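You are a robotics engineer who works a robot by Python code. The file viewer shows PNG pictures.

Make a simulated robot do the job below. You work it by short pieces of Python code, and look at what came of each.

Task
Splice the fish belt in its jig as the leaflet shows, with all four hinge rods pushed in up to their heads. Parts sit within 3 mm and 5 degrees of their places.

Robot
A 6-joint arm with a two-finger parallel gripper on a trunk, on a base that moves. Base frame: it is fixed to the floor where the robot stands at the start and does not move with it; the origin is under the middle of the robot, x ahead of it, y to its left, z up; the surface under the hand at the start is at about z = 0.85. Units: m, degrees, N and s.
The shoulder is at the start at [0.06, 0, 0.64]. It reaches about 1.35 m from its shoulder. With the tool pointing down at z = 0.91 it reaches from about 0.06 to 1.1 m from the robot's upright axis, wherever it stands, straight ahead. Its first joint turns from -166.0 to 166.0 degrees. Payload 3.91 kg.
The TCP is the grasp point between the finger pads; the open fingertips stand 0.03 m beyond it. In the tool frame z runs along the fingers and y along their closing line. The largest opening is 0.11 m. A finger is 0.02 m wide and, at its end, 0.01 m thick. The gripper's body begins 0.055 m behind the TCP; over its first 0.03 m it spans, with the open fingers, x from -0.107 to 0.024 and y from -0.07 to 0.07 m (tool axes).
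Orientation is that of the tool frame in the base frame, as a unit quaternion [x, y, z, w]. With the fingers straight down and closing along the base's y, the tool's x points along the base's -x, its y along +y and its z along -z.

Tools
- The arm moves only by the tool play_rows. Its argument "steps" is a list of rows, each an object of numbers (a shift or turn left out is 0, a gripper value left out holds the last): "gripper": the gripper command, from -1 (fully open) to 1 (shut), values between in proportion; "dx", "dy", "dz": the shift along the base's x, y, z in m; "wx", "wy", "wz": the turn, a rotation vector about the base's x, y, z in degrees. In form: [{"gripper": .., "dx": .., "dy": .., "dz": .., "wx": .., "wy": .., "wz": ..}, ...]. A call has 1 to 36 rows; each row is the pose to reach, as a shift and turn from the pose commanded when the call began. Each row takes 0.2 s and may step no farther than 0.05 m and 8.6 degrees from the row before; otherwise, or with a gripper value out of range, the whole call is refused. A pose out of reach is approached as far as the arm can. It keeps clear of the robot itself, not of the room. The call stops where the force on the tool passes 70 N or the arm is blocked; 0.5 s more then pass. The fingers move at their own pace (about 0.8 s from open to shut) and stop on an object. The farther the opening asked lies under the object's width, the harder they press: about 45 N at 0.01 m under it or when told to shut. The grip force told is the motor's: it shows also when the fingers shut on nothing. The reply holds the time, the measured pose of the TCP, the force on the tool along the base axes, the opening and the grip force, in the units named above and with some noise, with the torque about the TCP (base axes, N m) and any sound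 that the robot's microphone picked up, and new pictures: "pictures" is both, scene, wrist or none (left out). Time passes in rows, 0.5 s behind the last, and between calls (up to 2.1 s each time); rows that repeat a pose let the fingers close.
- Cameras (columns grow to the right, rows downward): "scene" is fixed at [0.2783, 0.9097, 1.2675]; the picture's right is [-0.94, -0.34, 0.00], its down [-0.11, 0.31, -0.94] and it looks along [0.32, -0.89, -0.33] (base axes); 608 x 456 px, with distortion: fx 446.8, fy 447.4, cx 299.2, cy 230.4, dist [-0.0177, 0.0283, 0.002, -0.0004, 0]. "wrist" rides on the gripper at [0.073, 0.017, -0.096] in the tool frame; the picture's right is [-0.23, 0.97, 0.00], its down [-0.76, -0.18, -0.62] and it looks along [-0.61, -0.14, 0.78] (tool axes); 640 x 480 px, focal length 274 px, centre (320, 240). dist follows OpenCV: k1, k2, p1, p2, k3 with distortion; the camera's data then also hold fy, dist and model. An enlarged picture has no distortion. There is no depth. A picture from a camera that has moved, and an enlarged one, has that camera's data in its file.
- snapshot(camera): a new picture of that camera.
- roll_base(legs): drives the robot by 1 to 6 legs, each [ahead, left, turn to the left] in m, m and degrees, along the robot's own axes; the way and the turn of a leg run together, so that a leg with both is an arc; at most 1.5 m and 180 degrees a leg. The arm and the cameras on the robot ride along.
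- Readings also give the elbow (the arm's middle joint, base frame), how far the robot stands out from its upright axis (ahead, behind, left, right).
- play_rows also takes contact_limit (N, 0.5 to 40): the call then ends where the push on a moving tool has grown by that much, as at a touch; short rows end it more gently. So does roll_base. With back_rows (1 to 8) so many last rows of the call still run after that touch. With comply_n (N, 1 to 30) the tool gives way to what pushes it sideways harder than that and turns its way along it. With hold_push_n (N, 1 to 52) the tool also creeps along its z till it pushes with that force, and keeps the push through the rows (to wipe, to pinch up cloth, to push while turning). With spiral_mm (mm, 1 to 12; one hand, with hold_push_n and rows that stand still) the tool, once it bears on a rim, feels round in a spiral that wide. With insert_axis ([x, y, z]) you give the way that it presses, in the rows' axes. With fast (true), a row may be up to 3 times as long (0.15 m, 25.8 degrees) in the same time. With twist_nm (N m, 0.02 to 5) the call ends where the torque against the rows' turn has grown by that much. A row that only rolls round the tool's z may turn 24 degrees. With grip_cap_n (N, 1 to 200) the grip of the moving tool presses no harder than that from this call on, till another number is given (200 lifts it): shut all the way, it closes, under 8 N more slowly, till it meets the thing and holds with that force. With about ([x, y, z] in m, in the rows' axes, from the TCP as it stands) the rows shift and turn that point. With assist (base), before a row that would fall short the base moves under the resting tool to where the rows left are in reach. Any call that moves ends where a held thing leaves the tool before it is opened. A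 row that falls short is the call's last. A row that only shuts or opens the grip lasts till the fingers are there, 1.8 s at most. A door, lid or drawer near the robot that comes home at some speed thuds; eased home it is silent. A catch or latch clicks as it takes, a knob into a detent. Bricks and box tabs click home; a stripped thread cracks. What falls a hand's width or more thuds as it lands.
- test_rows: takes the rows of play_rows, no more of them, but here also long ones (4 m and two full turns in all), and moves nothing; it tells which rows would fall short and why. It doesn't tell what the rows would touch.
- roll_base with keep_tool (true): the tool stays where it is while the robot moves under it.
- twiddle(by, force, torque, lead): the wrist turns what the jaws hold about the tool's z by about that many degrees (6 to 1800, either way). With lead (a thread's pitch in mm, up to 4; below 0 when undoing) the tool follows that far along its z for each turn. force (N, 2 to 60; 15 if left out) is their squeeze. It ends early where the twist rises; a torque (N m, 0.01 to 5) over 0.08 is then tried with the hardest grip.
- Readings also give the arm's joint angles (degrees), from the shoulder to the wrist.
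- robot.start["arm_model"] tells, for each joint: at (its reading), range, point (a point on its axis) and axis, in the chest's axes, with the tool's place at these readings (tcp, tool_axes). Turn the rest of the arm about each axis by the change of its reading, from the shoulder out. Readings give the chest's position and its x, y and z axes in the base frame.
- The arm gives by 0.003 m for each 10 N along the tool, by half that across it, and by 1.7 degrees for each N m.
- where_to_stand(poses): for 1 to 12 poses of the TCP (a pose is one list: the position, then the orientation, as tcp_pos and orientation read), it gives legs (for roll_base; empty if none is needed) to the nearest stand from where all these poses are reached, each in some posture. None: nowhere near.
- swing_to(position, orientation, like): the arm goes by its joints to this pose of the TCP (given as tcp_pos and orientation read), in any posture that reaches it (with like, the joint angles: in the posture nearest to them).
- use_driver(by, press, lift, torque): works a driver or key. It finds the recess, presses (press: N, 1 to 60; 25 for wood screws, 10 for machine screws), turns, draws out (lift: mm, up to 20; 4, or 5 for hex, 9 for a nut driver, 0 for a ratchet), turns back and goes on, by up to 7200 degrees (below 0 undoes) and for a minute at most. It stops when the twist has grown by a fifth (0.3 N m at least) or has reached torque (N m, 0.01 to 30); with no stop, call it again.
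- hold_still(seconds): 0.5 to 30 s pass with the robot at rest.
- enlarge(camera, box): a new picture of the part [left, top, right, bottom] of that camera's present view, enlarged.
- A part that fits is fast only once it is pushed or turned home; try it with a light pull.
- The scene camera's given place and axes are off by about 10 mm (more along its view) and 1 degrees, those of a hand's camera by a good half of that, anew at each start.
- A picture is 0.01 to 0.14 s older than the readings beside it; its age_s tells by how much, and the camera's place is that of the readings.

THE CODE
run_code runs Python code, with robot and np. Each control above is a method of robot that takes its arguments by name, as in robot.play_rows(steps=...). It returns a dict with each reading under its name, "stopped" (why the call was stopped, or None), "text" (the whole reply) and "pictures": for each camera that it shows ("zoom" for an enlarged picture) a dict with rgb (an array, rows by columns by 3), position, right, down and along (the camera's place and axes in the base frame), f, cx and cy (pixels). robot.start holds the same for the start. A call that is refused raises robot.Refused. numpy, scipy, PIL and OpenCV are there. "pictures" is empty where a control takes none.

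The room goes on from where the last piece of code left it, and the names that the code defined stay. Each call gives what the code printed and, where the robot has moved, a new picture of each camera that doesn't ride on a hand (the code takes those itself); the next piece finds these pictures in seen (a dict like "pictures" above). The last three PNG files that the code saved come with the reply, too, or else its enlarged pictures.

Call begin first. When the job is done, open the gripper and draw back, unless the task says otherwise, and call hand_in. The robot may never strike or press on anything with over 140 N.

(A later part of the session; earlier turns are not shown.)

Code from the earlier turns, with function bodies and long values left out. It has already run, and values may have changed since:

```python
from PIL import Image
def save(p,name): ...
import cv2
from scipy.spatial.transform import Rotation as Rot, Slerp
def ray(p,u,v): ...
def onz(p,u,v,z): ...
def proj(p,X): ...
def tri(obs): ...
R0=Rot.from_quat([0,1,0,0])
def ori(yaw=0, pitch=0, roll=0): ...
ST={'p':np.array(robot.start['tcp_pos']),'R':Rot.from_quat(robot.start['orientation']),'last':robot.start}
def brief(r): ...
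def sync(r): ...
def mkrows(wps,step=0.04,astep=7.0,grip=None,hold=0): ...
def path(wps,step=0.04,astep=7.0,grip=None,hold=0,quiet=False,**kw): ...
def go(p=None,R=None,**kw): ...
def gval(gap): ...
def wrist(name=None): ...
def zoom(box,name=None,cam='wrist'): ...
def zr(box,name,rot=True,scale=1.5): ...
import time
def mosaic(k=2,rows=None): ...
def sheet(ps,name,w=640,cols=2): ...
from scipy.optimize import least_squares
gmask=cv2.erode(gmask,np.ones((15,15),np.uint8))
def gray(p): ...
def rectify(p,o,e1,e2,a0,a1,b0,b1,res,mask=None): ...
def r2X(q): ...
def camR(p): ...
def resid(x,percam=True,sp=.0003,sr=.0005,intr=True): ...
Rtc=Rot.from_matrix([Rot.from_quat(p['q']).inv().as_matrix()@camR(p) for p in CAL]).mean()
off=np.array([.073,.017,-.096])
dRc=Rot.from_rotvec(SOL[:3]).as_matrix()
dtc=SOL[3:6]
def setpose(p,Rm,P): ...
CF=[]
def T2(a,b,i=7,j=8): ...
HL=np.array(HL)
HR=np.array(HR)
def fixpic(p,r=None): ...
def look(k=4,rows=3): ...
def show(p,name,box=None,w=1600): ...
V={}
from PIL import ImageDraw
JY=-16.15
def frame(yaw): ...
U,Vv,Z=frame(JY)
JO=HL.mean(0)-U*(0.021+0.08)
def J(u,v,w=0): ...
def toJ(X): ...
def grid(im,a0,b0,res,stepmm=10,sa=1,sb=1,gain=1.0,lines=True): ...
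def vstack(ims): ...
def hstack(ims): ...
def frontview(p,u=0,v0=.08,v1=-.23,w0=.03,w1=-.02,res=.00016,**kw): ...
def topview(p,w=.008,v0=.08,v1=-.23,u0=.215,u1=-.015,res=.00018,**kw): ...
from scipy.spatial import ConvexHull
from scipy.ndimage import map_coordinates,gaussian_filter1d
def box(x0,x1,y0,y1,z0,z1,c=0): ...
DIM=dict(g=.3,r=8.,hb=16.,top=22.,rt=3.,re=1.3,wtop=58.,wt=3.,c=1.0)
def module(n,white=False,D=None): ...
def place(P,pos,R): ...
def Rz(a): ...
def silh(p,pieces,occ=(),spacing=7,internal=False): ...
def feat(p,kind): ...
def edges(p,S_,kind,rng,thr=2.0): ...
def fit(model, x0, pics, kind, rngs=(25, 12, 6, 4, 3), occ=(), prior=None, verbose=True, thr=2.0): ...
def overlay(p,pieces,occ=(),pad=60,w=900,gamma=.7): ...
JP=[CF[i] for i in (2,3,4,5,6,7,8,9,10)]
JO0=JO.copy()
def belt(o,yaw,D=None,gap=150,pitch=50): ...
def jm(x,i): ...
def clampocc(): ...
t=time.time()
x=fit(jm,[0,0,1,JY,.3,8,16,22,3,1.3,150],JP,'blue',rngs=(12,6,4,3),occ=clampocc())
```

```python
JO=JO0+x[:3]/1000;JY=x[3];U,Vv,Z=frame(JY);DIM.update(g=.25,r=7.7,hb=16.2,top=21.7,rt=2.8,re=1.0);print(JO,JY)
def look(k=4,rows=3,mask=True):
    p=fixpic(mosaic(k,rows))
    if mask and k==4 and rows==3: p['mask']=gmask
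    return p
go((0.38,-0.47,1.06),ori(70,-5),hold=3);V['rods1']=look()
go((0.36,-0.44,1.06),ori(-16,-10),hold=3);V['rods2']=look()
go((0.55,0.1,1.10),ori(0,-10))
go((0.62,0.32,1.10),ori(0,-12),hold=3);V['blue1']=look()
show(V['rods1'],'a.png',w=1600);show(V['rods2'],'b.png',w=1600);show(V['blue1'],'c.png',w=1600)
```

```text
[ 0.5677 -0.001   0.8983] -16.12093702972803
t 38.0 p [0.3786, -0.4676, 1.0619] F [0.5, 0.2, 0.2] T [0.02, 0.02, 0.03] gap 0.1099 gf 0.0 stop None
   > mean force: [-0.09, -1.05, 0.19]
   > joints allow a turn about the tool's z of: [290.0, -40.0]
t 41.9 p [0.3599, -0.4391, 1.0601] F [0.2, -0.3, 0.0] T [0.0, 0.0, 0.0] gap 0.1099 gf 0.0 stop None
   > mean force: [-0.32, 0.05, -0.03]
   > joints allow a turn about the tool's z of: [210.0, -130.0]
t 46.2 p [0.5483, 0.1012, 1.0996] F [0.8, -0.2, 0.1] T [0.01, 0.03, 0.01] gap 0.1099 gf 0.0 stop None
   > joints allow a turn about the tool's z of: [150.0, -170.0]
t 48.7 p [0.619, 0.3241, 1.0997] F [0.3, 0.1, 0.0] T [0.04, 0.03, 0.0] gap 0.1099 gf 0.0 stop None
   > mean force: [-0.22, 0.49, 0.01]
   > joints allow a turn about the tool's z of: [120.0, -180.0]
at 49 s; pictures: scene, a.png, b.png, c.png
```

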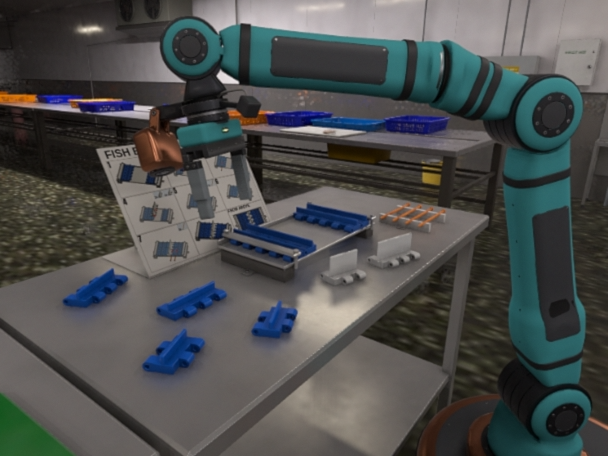

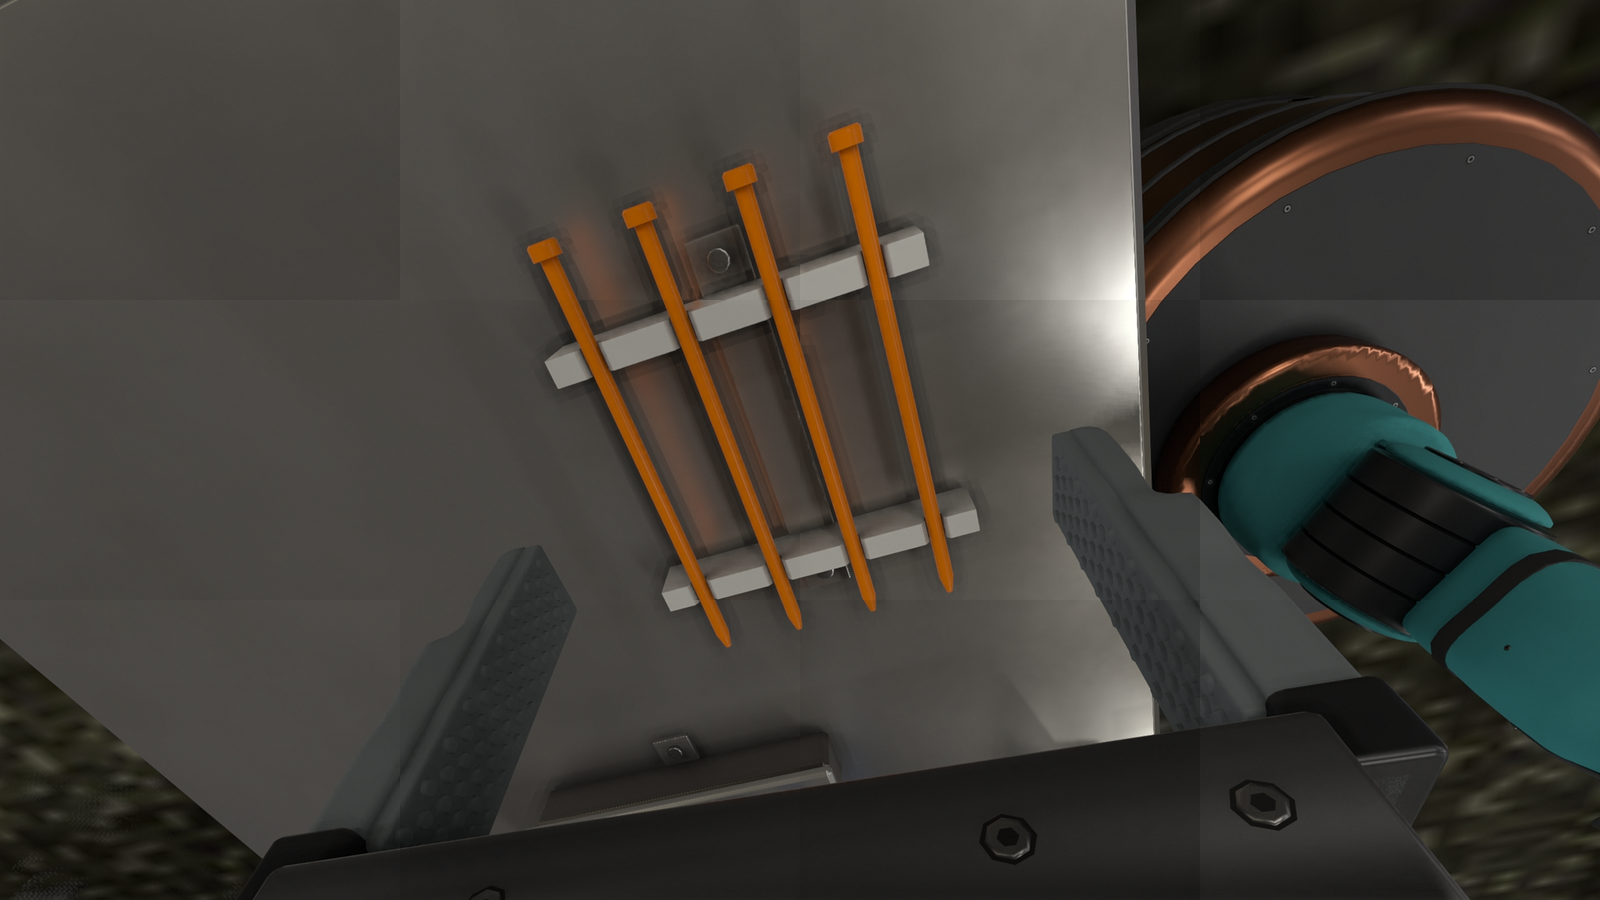

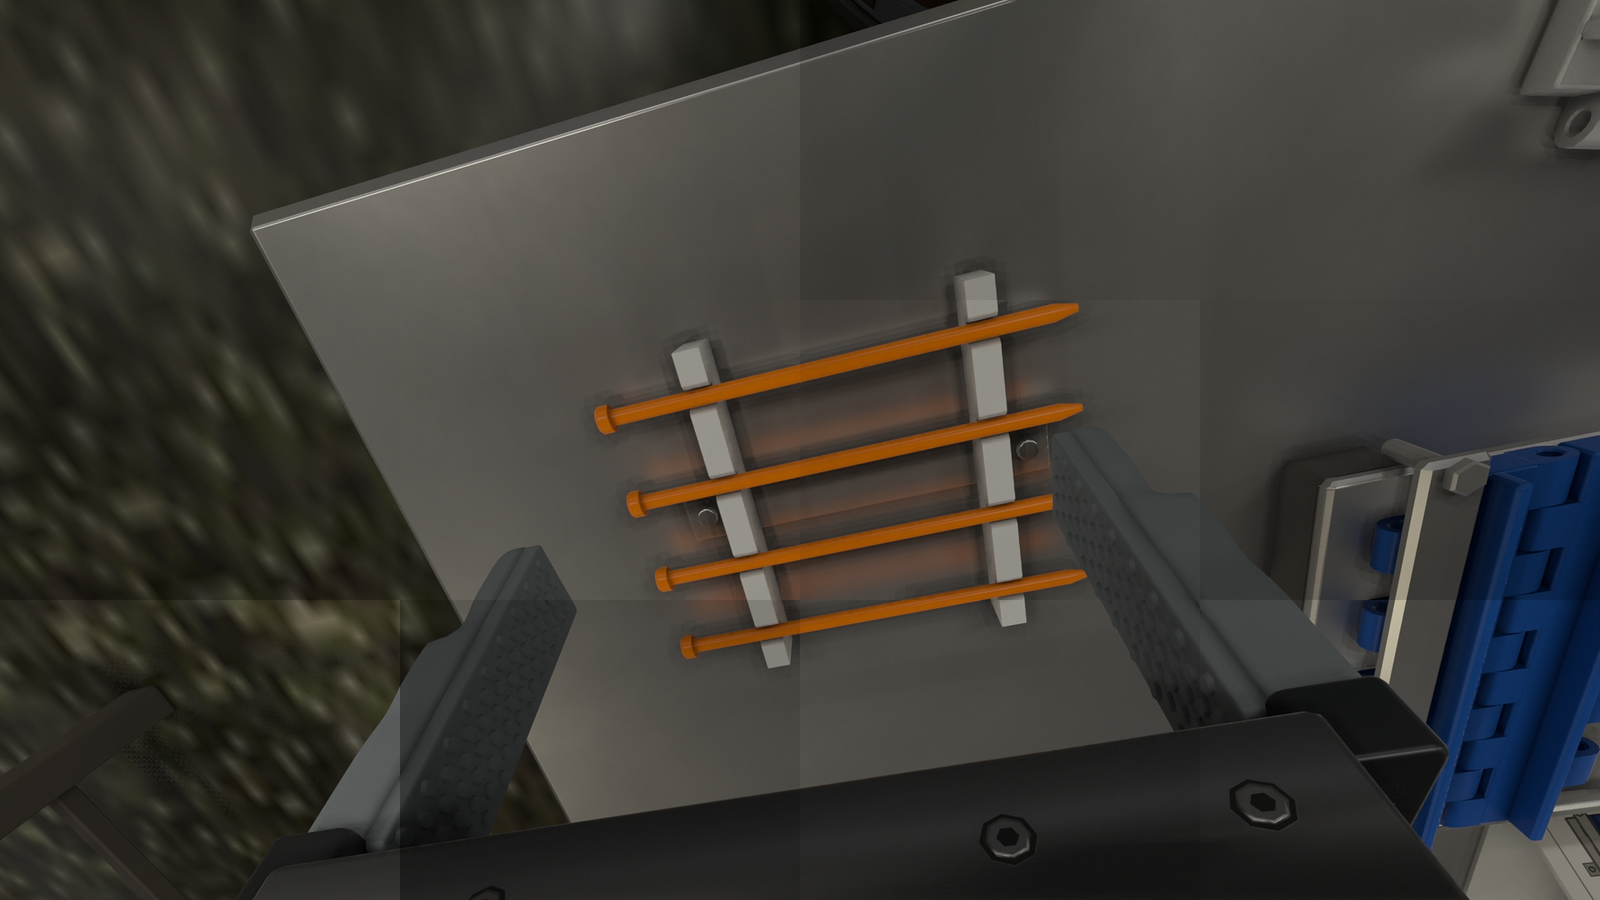

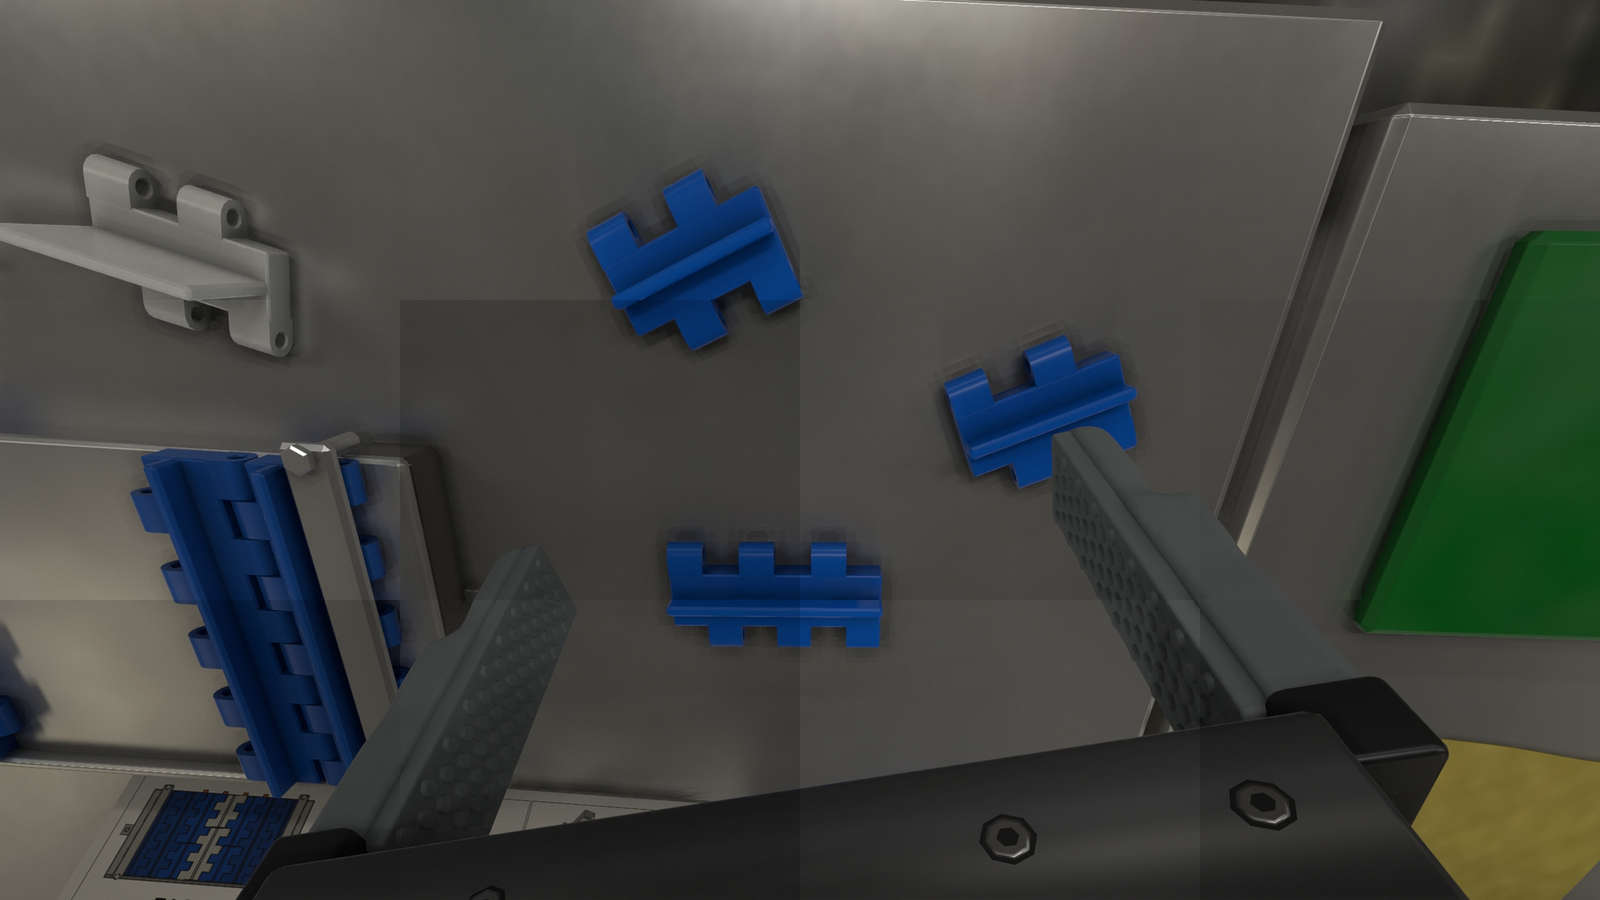

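```python
go((0.68,0.34,1.08),ori(-80,-8),hold=3);V['blue2']=look()
go((0.80,0.36,1.12),ori(-40,0),hold=3);V['blue3']=look()
show(V['blue2'],'a.png',w=1600);show(V['blue3'],'b.png',w=1600)
```

```text
t 51.8 p [0.6785, 0.3407, 1.0812] F [-0.5, -0.5, 0.2] T [-0.02, -0.03, -0.01] gap 0.1099 gf 0.2 stop None
   > mean force: [0.5, 0.0, 0.11]
   > joints allow a turn about the tool's z of: [60.0, -280.0]
t 53.7 p [0.7984, 0.3611, 1.1198] F [-2.0, -0.8, 0.1] T [0.03, 0.0, 0.02] gap 0.1099 gf 0.1 stop None
   > mean force: [0.32, -0.21, 0.5]
   > joints allow a turn about the tool's z of: [90.0, -220.0]
at 54 s; pictures: scene, a.png, b.png
```

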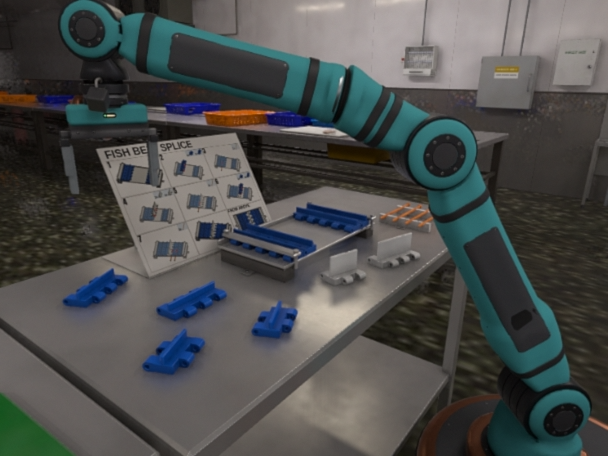

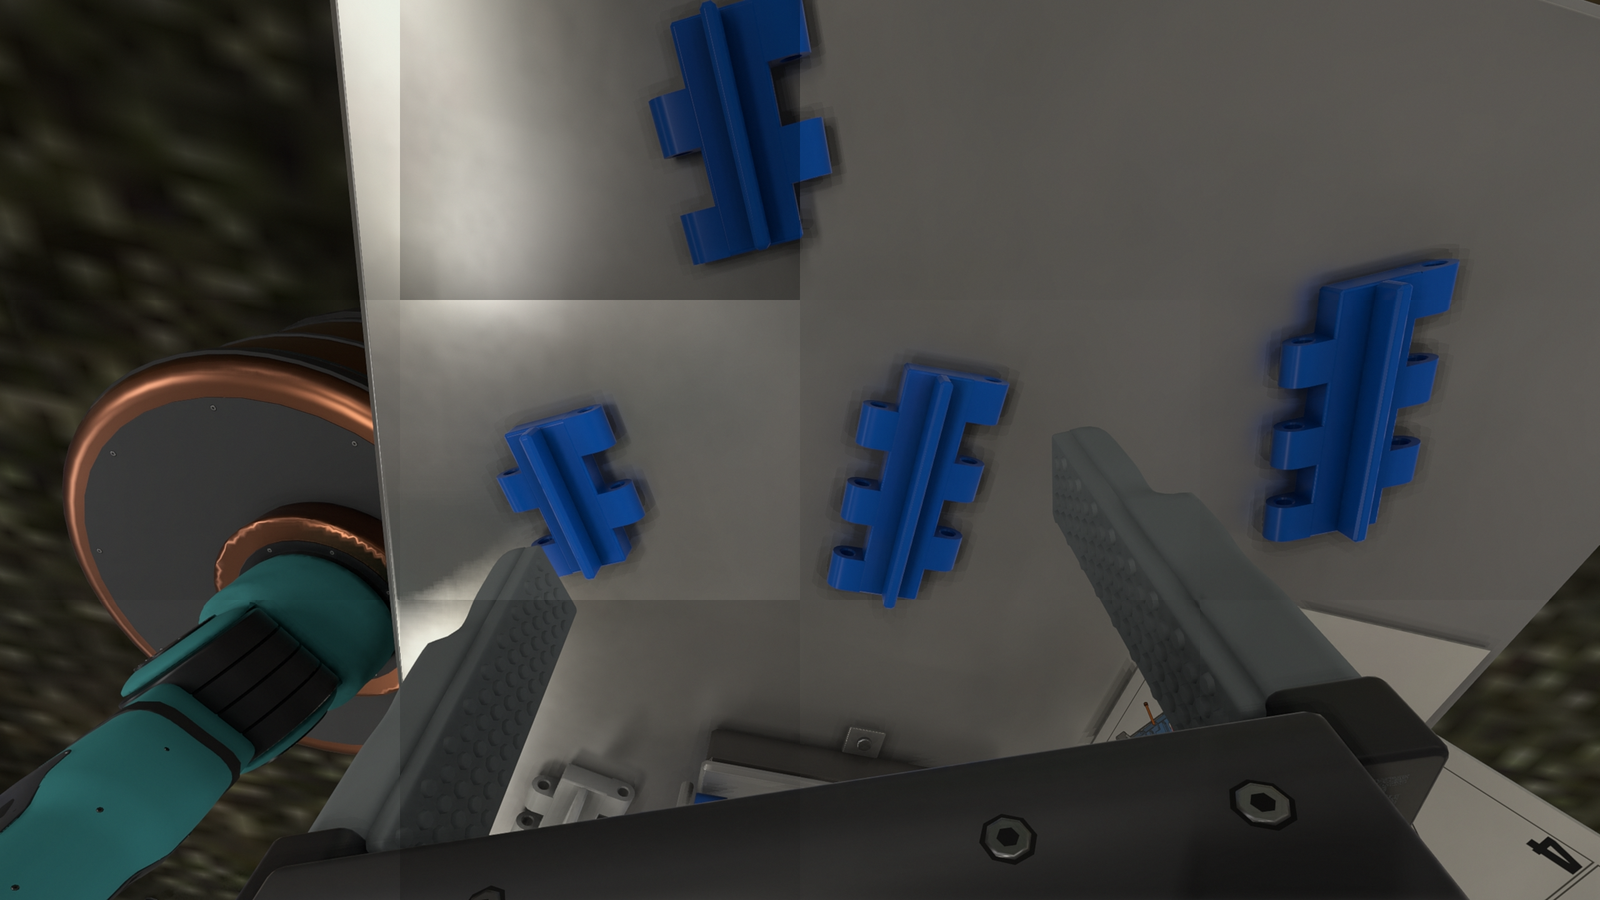

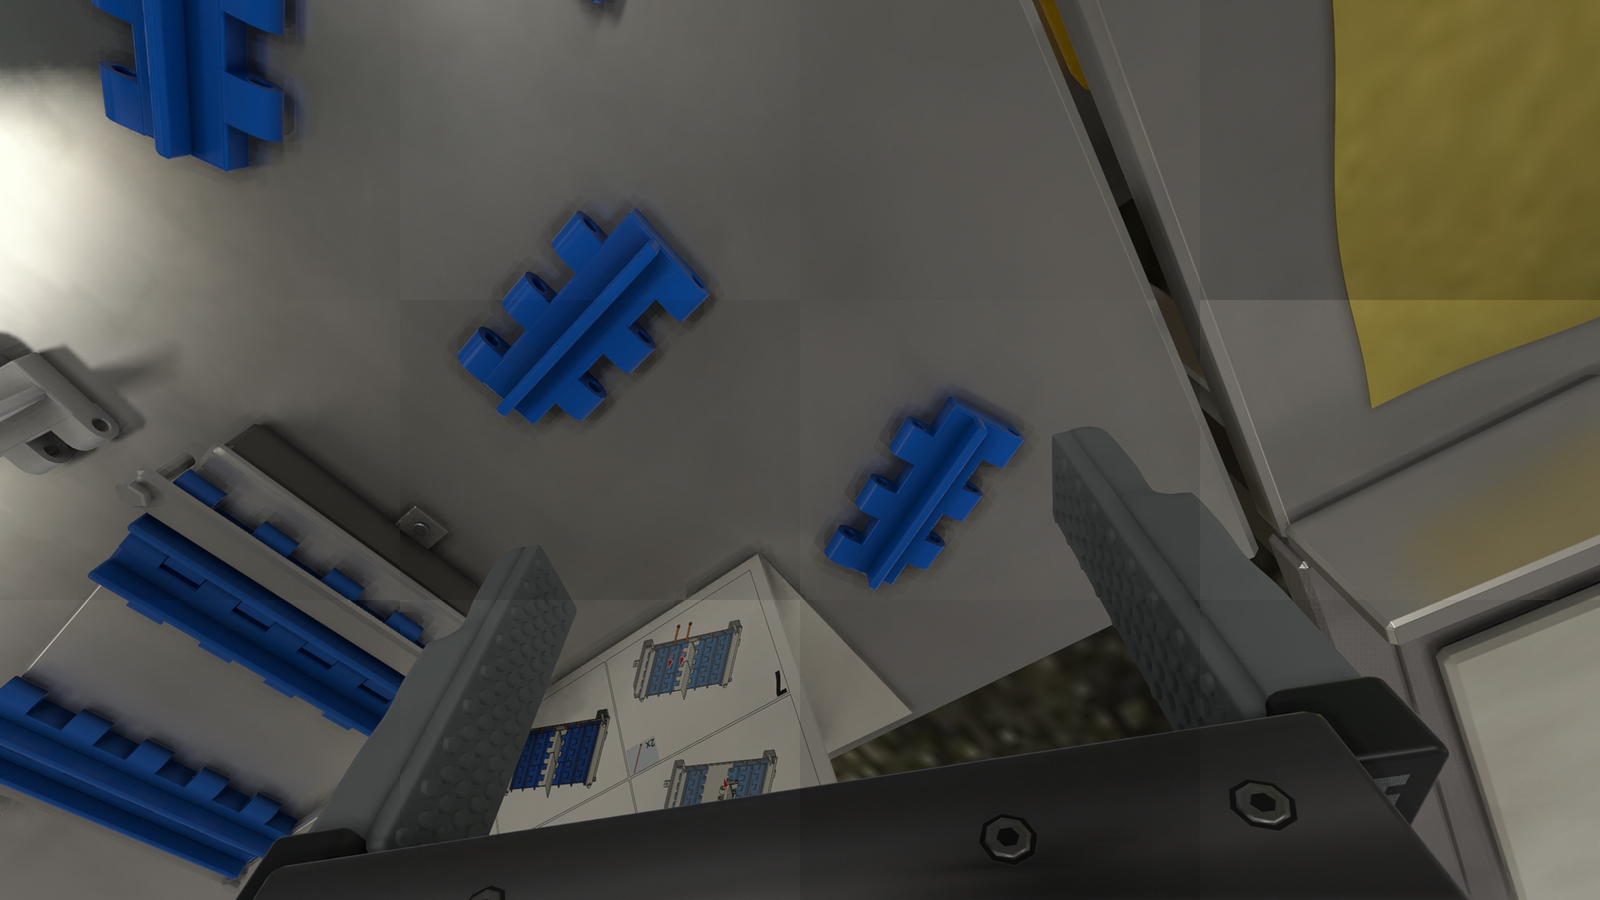

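```python
MOD={}
def init_from(p,a,b,k,z):
    A_=onz(p,a[0]*k,a[1]*k,z);B_=onz(p,b[0]*k,b[1]*k,z);c_=(A_+B_)/2
    return [c_[0]*1000,c_[1]*1000,858,np.degrees(np.arctan2(*(B_-A_)[1::-1]))]
ims=[]
for nm,n_,pic,a,b,pics in [('bL1',3,'blue2',(944,380),(889,604),('blue1','blue2','blue3')),('bL2',3,'blue2',(1404,286),(1360,538),('blue2','blue3')),('bS1',2,'blue1',(772,226),(615,303),('blue1','blue2')),('bS2',2,'blue1',(1135,394),(970,453),('blue1','blue2'))]:
    M=module(n_);x0=init_from(V[pic],a,b,1.6,.88)
    ps=[V[k_] for k_ in pics]
    x=fit(lambda x,i:place(M,x[:3]/1000,Rz(x[3])),x0,ps,'blue');print(nm,x);MOD[nm]=x
    ims.append(overlay(ps[0],place(M,x[:3]/1000,Rz(x[3])),w=500))
for nm,n_,a,b in [('wL',3,(567,453),(940,465)),('wS',2,(1170,467),(1427,477))]:
    x0=init_from(V['white1'],a,b,4/3,.916)
    ps=[V[k_] for k_ in ('white1','white2')]
    mf=lambda x,i:place(module(n_,True,dict(DIM,wtop=x[4],wt=x[5])),x[:3]/1000,Rz(x[3]))
    x=fit(mf,x0+[58,3],ps,'white',thr=1.0);print(nm,x);MOD[nm]=x[:4]
    ims+=[overlay(p,mf(x,0),w=500) for p in ps]
vstack([hstack(ims[:4]),hstack(ims[4:])]).save('a.png')
for a,b in [((846,137),(603,420)),((739,178),(635,505)),((639,215),(663,579)),((544,250),(688,647)),((949,590),(1078,308)),((872,610),(1082,408)),((728,646),(1086,574))]:
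    print(tri([(V['rods1'],a[0]*1.6,a[1]*1.6),(V['rods2'],b[0]*1.6,b[1]*1.6)]))
```

```text
n 617 median|e| px 1.08 inl 0.54
bL1 [ 726.2295  276.393   859.3232 -102.5531]
n 414 median|e| px 0.74 inl 0.74
bL2 [932.6319 303.8738 859.0003 -79.776 ]
n 297 median|e| px 0.82 inl 0.66
bS1 [551.5446 280.479  856.7754 -79.0995]
n 305 median|e| px 0.89 inl 0.64
bS2 [656.3822 430.026  858.328  -80.5892]
n 589 median|e| px 0.78 inl 0.81
wL [ 409.2691 -101.7903  859.3286   59.1824   53.1607    2.9938]
n 324 median|e| px 0.44 inl 0.82
wS [495.2062  45.0384 858.5739  58.9179  53.8154   2.9778]
(array([ 0.3239, -0.5215,  0.8765]), [array([ 0.7, -0.9]), array([0.6, 0.6])])
(array([ 0.3624, -0.5323,  0.8763]), [array([ 0.8, -1. ]), array([0.7, 0.7])])
(array([ 0.4006, -0.5435,  0.8748]), [array([ 1. , -1.3]), array([0.8, 0.9])])
(array([ 0.4389, -0.5546,  0.8747]), [array([ 0.5, -0.7]), array([0.4, 0.5])])
(array([ 0.38  , -0.329 ,  0.8726]), [array([-0.6,  0.7]), array([-0.7, -0.9])])
(array([ 0.4186, -0.3403,  0.8735]), [array([-0.1,  0.2]), array([-0.2, -0.2])])
(array([ 0.4935, -0.364 ,  0.8764]), [array([ 0.4, -0.5]), array([0.4, 0.5])])
at 54 s; pictures: a.png
```

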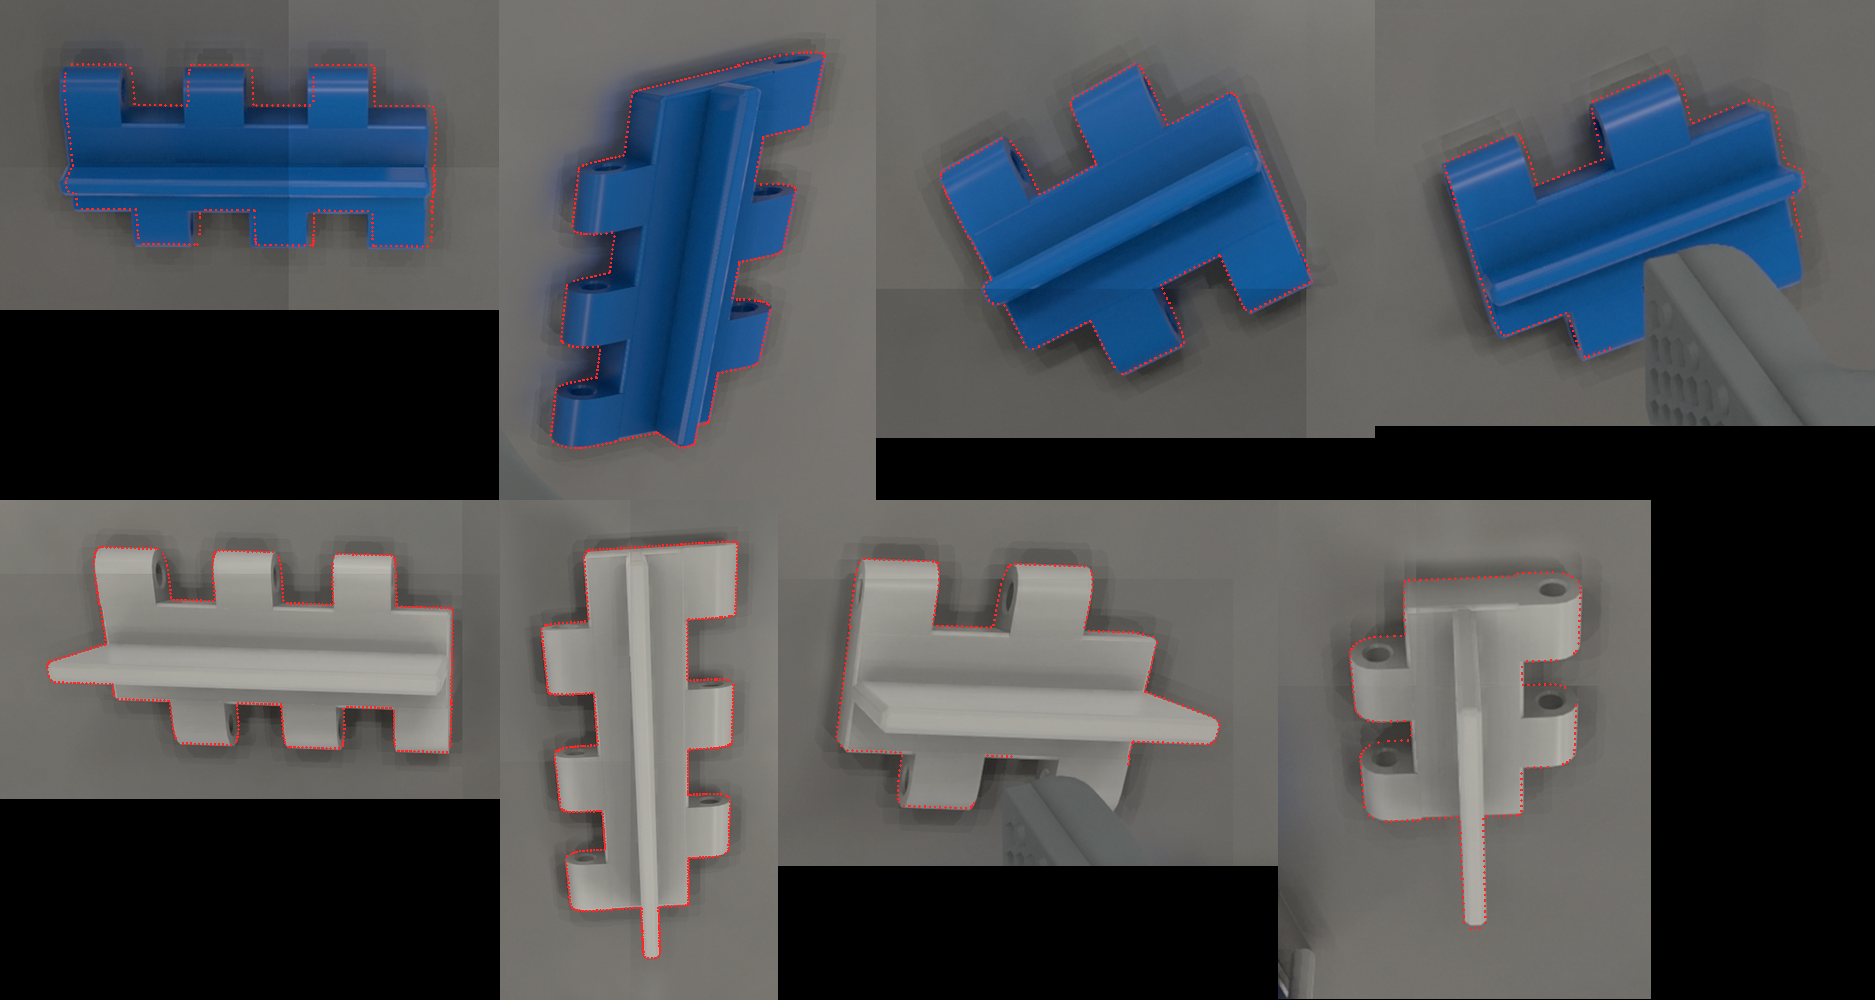

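```python
DIM.update(wtop=53.5,wt=2.9)
m=MOD['bS1'];pk=np.array([m[0]/1000,m[1]/1000,.96])
path([((0.62,0.30,1.05),ori(m[3])),(pk,None)],grip=gval(.03),hold=3)
p=look(mask=False);V['h1']=p
# finger model overlay
def tool2w(p,X): return p['Rt'].apply(X)+p['Pt']
im=Image.fromarray((255*(p['rgb']/255.)**.7).astype(np.uint8));d=ImageDraw.Draw(im)
gap=ST['last']['finger_gap']
for s in(1,-1):
    c4=proj(p,tool2w(p,np.array([[.01,s*gap/2,0],[.01,s*gap/2,.03],[-.01,s*gap/2,.03],[-.01,s*gap/2,0],[.01,s*gap/2,0]])))
    d.line([tuple(a) for a in c4],fill=(255,0,0))
    c4=proj(p,tool2w(p,np.array([[.01,s*gap/2,.03],[.01,s*(gap/2+.01),.03]])));d.line([tuple(a) for a in c4],fill=(255,0,0))
im.crop((900,400,1900,1400)).save('a.png')
im=Image.fromarray((255*(CF[7]['rgb']/255.)**.7).astype(np.uint8));d=ImageDraw.Draw(im);gap=.11
for s in(1,-1):
    c4=proj(p,tool2w(p,np.array([[.01,s*gap/2,0],[.01,s*gap/2,.03],[-.01,s*gap/2,.03],[-.01,s*gap/2,0],[.01,s*gap/2,0]])))
    d.line([tuple(a) for a in c4],fill=(255,0,0))
im.crop((600,600,2100,1400)).save('b.png')
```

```text
t 56.2 p [0.5514, 0.2827, 0.961] F [0.4, -0.9, -0.4] T [-0.02, 0.01, 0.02] gap 0.0303 gf 0.0 stop None
   > mean force: [-0.26, 0.01, -1.11]
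   > joints allow a turn about the tool's z of: [60.0, -280.0]
at 56 s; pictures: scene, a.png, b.png
```

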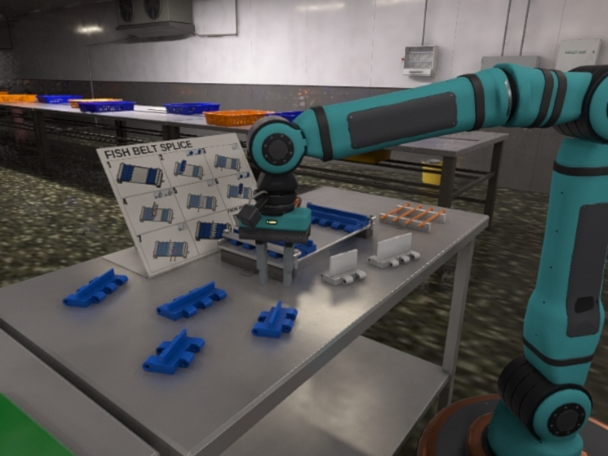

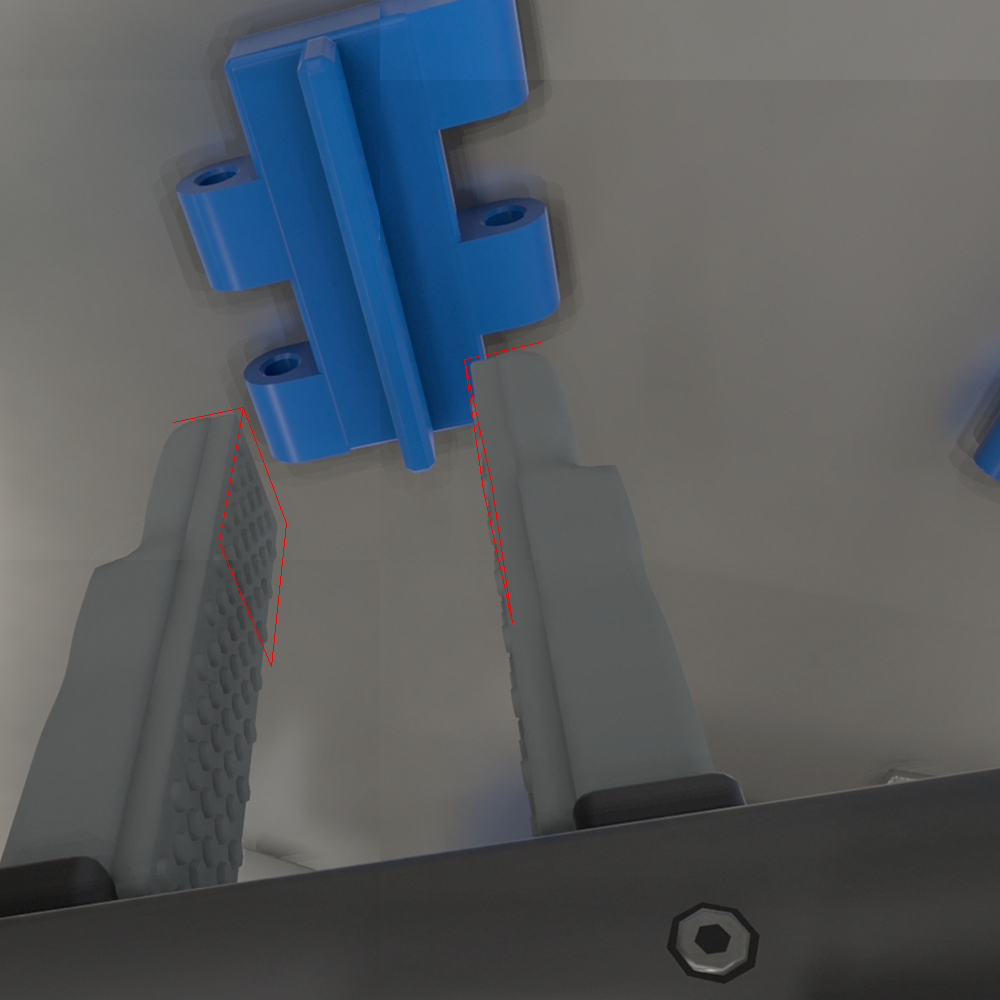

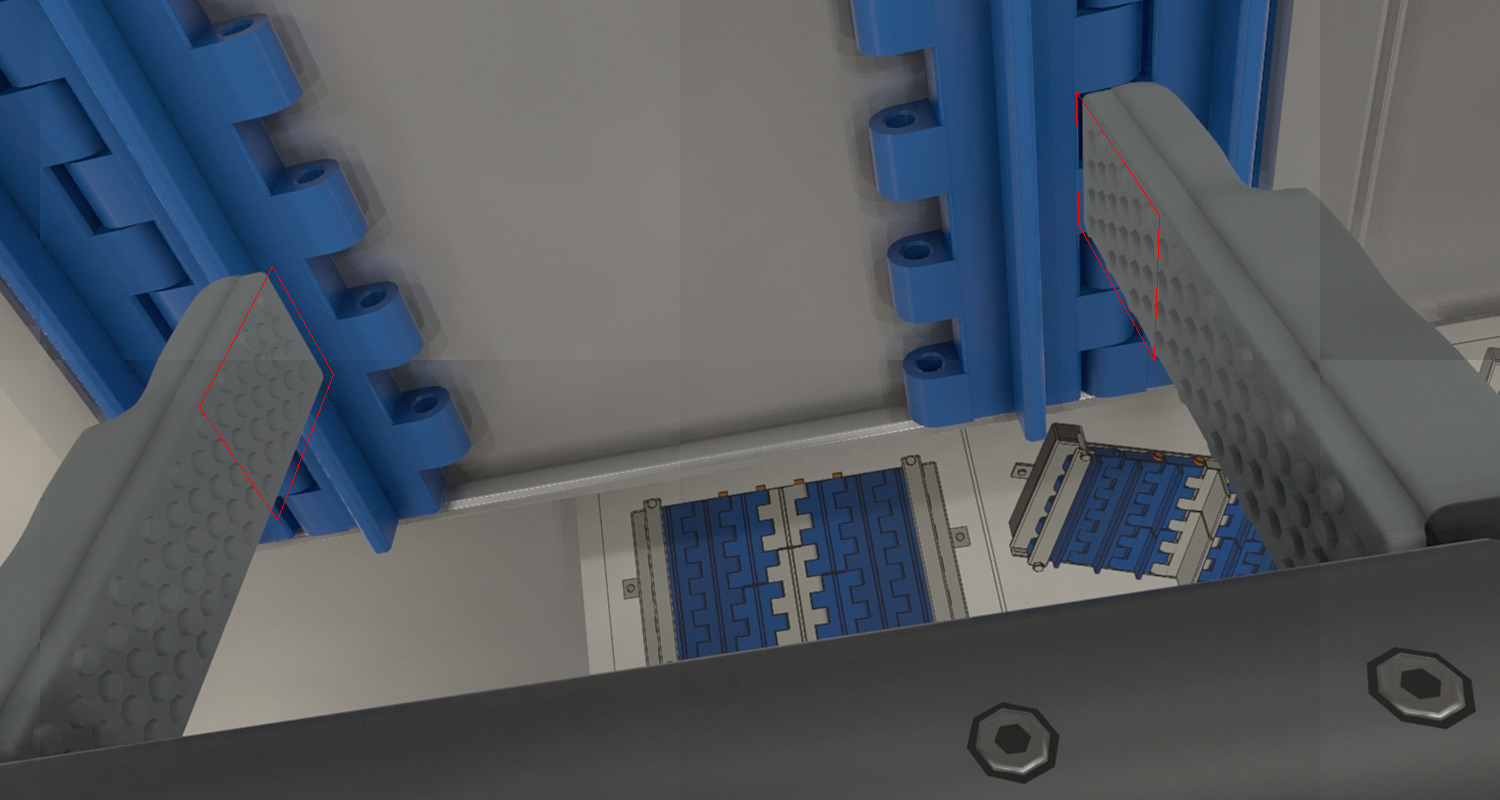

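```python
bmask=np.ones((1440,2560),np.uint8)*255
cv2.fillPoly(bmask,[np.array([(85,360),(95,340),(450,285),(535,265),(590,280),(600,360)],np.int32)*4],0)
def fingers(p,gap=None):
    gap=p.get('gap') if gap is None else gap;o=[]
    for s in(1,-1):
        o.append(tool2w(p,box(-.0115,.0115,s*(gap/2-.0007),s*(gap/2+.0125),-.002,.031)))
        o.append(tool2w(p,np.r_[box(-.013,.014,s*(gap/2-.0007),s*(gap/2+.018),0,.008),box(-.014,.016,s*(gap/2-.0007),s*(gap/2+.024),-.05,-.049)]))
    return o
def look(k=4,rows=3):
    p=fixpic(mosaic(k,rows));p['gap']=ST['last']['finger_gap'];p['mask']=bmask if (k,rows)==(4,3) else None
    return p
def fitmod(p,n_,white,x0,occ=(),rngs=(25,12,6,4,3),zs=1.0):
    M=module(n_,white)
    x=fit(lambda x,i:place(M,x[:3]/1000,Rz(x[3])),x0,[p],'white' if white else 'blue',rngs=rngs,occ=fingers(p)+list(occ),prior=[50,50,zs,50],thr=1.0 if white else 2.0)
    return x,place(M,x[:3]/1000,Rz(x[3]))
def intool(p,X): return p['Rt'].inv().apply(np.asarray(X)-p['Pt'])
def yawof(R): 
    a=R.apply([-1,0,0]);return np.degrees(np.arctan2(a[1],a[0]))
p['gap']=.0303;p['mask']=bmask
x,Pn=fitmod(p,2,False,MOD['bS1']);print(x,intool(p,x[:3]/1000)*1000,yawof(p['Rt']),p['Pt'],ST['p'])
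def approach(p,x,depth,dz=0,along=0):
    # command so that the fingertips end 'depth' above the hinge axis, centred on the module
    tgt=x[:3]/1000+[0,0,depth+.03+dz]+along*Rz(x[3]).apply([1,0,0])
    return ST['p']+tgt-p['Pt'], ori(x[3])*p['Rt'].inv()*ST['R']
tp,tR=approach(p,x,.0105)
go(tp+[0,0,.02],tR,grip=gval(.02))
r=go(tp,step=.005,contact_limit=6,hold=2)
p=look();x,Pn=fitmod(p,2,False,x);print(x,intool(p,x[:3]/1000)*1000,yawof(p['Rt']),p['Pt'])
overlay(p,Pn,fingers(p),pad=150).save('a.png')
```

```text
n 237 median|e| px 0.27 inl 0.93
[551.6306 280.8366 858.0245 -79.09  ] [ -1.2425   0.2776 103.2032] -79.17759299274181 [0.5511 0.2823 0.9612] [0.5515 0.2805 0.96  ]
t 57.1 p [0.5506, 0.2814, 0.9186] F [0.2, -0.1, 0.3] T [-0.02, -0.01, -0.01] gap 0.0205 gf 0.0 stop None
   > joints allow a turn about the tool's z of: [60.0, -280.0]
t 58.6 p [0.5525, 0.2815, 0.8973] F [0.1, 0.5, 0.5] T [-0.01, -0.01, -0.01] gap 0.0205 gf 0.0 stop None
   > mean force: [0.03, 0.05, 0.01]
   > joints allow a turn about the tool's z of: [60.0, -280.0]
n 212 median|e| px 0.35 inl 0.89
[552.3358 282.2329 858.2923 -79.2193] [ 1.2492  0.7006 39.5053] -79.31511804038244 [0.5519 0.281  0.8978]
at 59 s; pictures: scene, a.png
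```

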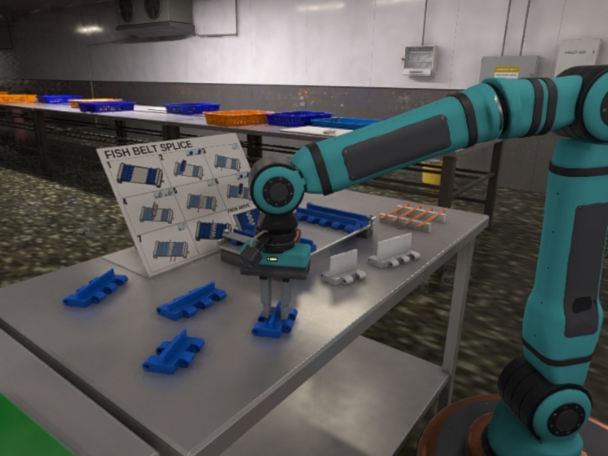

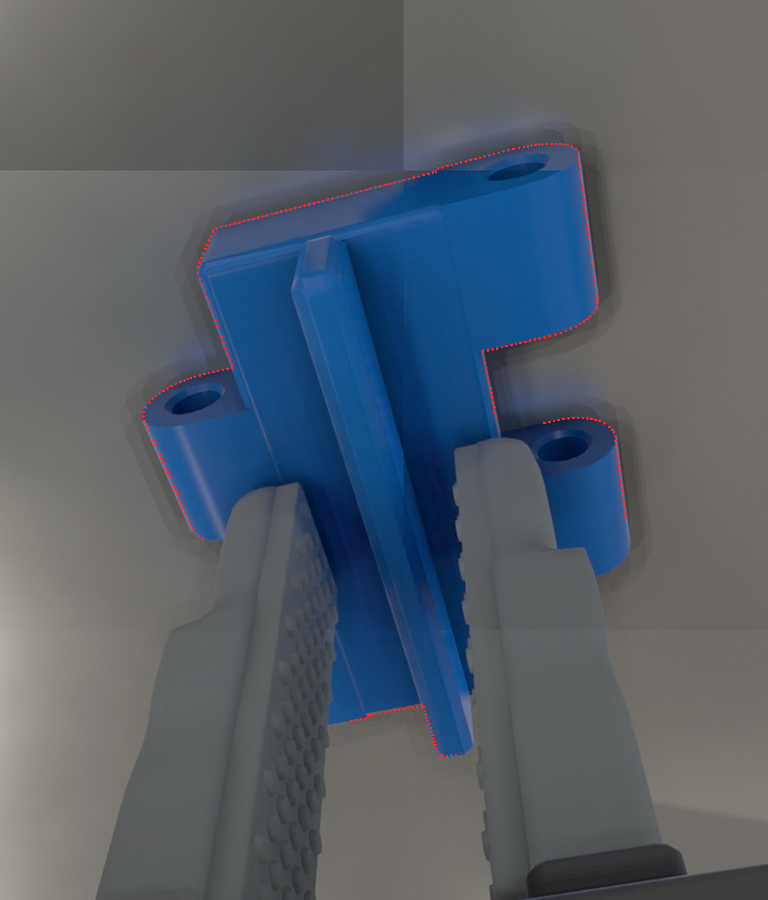

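```python
def grip(gap=None,n=3,**kw):
    return path([(None,None)],grip=1.0 if gap is None else gval(gap),hold=n-1,**kw)
def fitheld(p,n_,white,x0,occ=(),rngs=(16,8,5,3,3),prior=[20,20,20,3,3,3]):
    # x: position (mm) in tool frame, rotation vector (deg) from nominal
    M=module(n_,white)
    mf=lambda x,i=0:place(M,tool2w(p,x[:3]/1000),p['Rt']*Rot.from_rotvec(x[3:6],degrees=True)*R0.inv())
    x=fit(mf,x0,[p],'white' if white else 'blue',rngs=rngs,occ=fingers(p)+list(occ),prior=prior,thr=1.0 if white else 2.0)
    return x,mf(x)
grip()
go(ST['p']+[0,0,.012],step=.004)
go(ST['p']+[0,0,.09],hold=2)
p=look();HX,Pn=fitheld(p,2,False,[1.2,0,39.5,0,0,0]);print(HX)
overlay(p,Pn,fingers(p),pad=150).save('a.png')
```

```text
t 59.5 p [0.5526, 0.2818, 0.8977] F [-0.1, 0.4, -0.4] T [0.0, 0.04, 0.02] gap 0.0048 gf 45.3 stop None
   > mean force: [-0.12, -0.14, 0.22]
   > joints allow a turn about the tool's z of: [60.0, -280.0]
t 60.6 p [0.5511, 0.281, 0.9097] F [0.7, -0.1, -0.3] T [-0.01, -0.04, -0.02] gap 0.0048 gf 45.2 stop None
   > joints allow a turn about the tool's z of: [60.0, -280.0]
t 61.6 p [0.5514, 0.2793, 0.999] F [-0.1, -0.1, -0.8] T [0.0, 0.01, 0.02] gap 0.0048 gf 44.8 stop None
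   > mean force: [-0.42, -0.14, 0.81]
   > joints allow a turn about the tool's z of: [60.0, -280.0]
n 221 median|e| px 0.41 inl 0.83
[ 1.0203 -0.1256 39.3625  0.9586 -0.6009  0.2982]
at 62 s; pictures: scene, a.png
```

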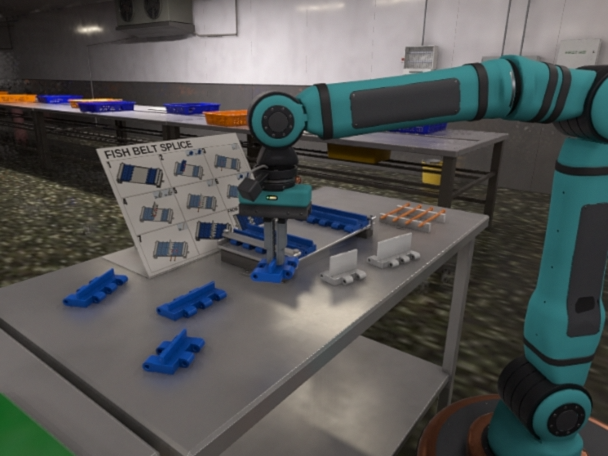

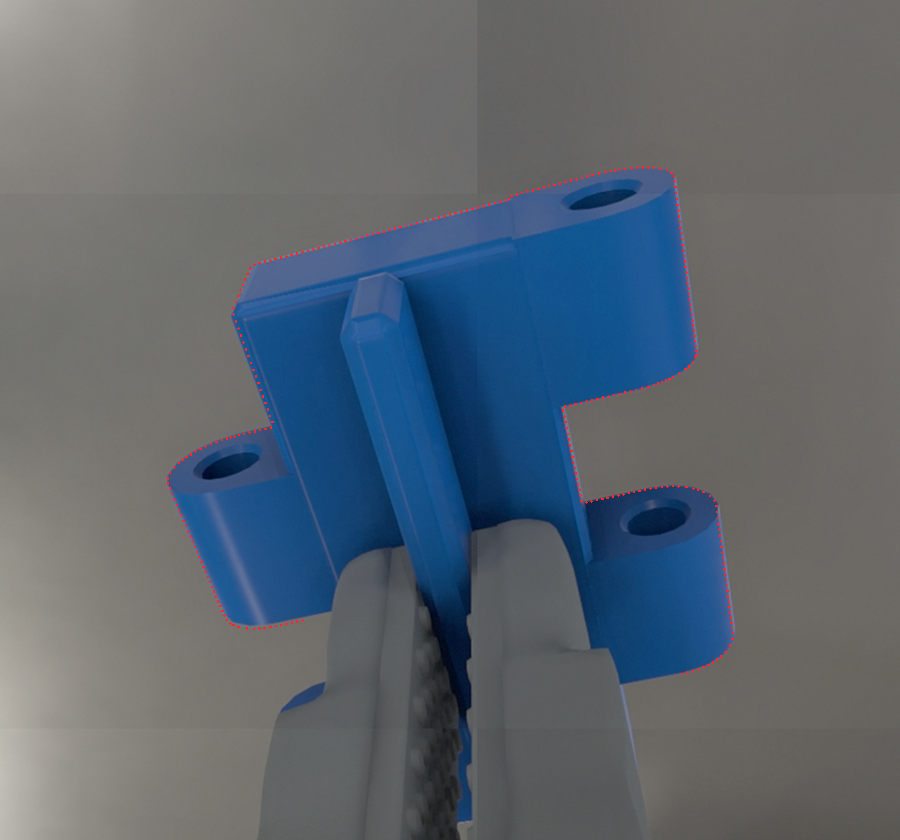

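```python
def module(n,white=False,D=None):
    D=D or DIM;L=40*n;g=D['g'];r=D['r']
    P=[box(-L/2+g,L/2-g,-D['hb'],D['hb'],-D.get('zb',7),D.get('zt',r),D.get('cb',.6))]
    t=D['wt'] if white else D['rt']
    P.append(box(-L/2+D['re'],L/2-D['re'],-t,t,4,D['wtop'] if white else D['top'],D['c']))
    an=np.radians(np.linspace(-90,90,17));prof=np.r_[np.c_[25+r*np.cos(an),r*np.sin(an)],[[15,r],[15,-r]]]
    for i in range(n):
        for s,x0 in((1,40*i),(-1,40*i+20)):
            P.append(np.array([[x-L/2,s*y,z] for x in(x0+g,x0+20-g) for y,z in prof]))
    return [p/1000 for p in P]
Ph=p
keys=['g','r','hb','top','rt','re','zb','zt']
def mf(x,i):
    M=module(2,D=dict(DIM,**dict(zip(keys,x[10:]))))
    if i==0: return place(M,tool2w(Ph,x[:3]/1000),Ph['Rt']*Rot.from_rotvec(x[3:6],degrees=True)*R0.inv())
    return place(M,x[6:9]/1000,Rz(x[9]))
x=fit(mf,list(HX[:3])+[0,0,0,551.63,280.84,858.02,-79.09,.25,7.7,16.2,21.7,2.8,1,7,7.7],[Ph,V['h1']],'blue',rngs=(5,3,3,2),occ=lambda i:fingers([Ph,V['h1']][i]),prior=[9,9,9,.3,.3,3]+[9]*12)
print(x[:10],dict(zip(keys,x[10:].round(2))))
XD=x
path([(J(.10,.10,.12),ori(-45)),(J(.16,-.025,.075),ori(JY))],hold=3)
p=look();show(p,'a.png')
```

```text
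n 471 median|e| px 0.22 inl 0.98
[  1.1373  -0.1741  39.4824  -0.1043  -0.0473   0.0841 551.6074 280.9526 858.1929 -79.0528] {'g': np.float64(0.4), 'r': np.float64(7.8), 'hb': np.float64(16.12), 'top': np.float64(22.35), 'rt': np.float64(2.77), 're': np.float64(1.45), 'zb': np.float64(7.08), 'zt': np.float64(8.04)}
t 65.4 p [0.7127, -0.066, 0.9744] F [0.3, 0.4, -1.0] T [-0.01, -0.01, 0.02] gap 0.0048 gf 44.6 stop None
   > mean force: [0.14, -0.1, -0.71]
   > joints allow a turn about the tool's z of: [160.0, -180.0]
at 65 s; pictures: scene, a.png
```

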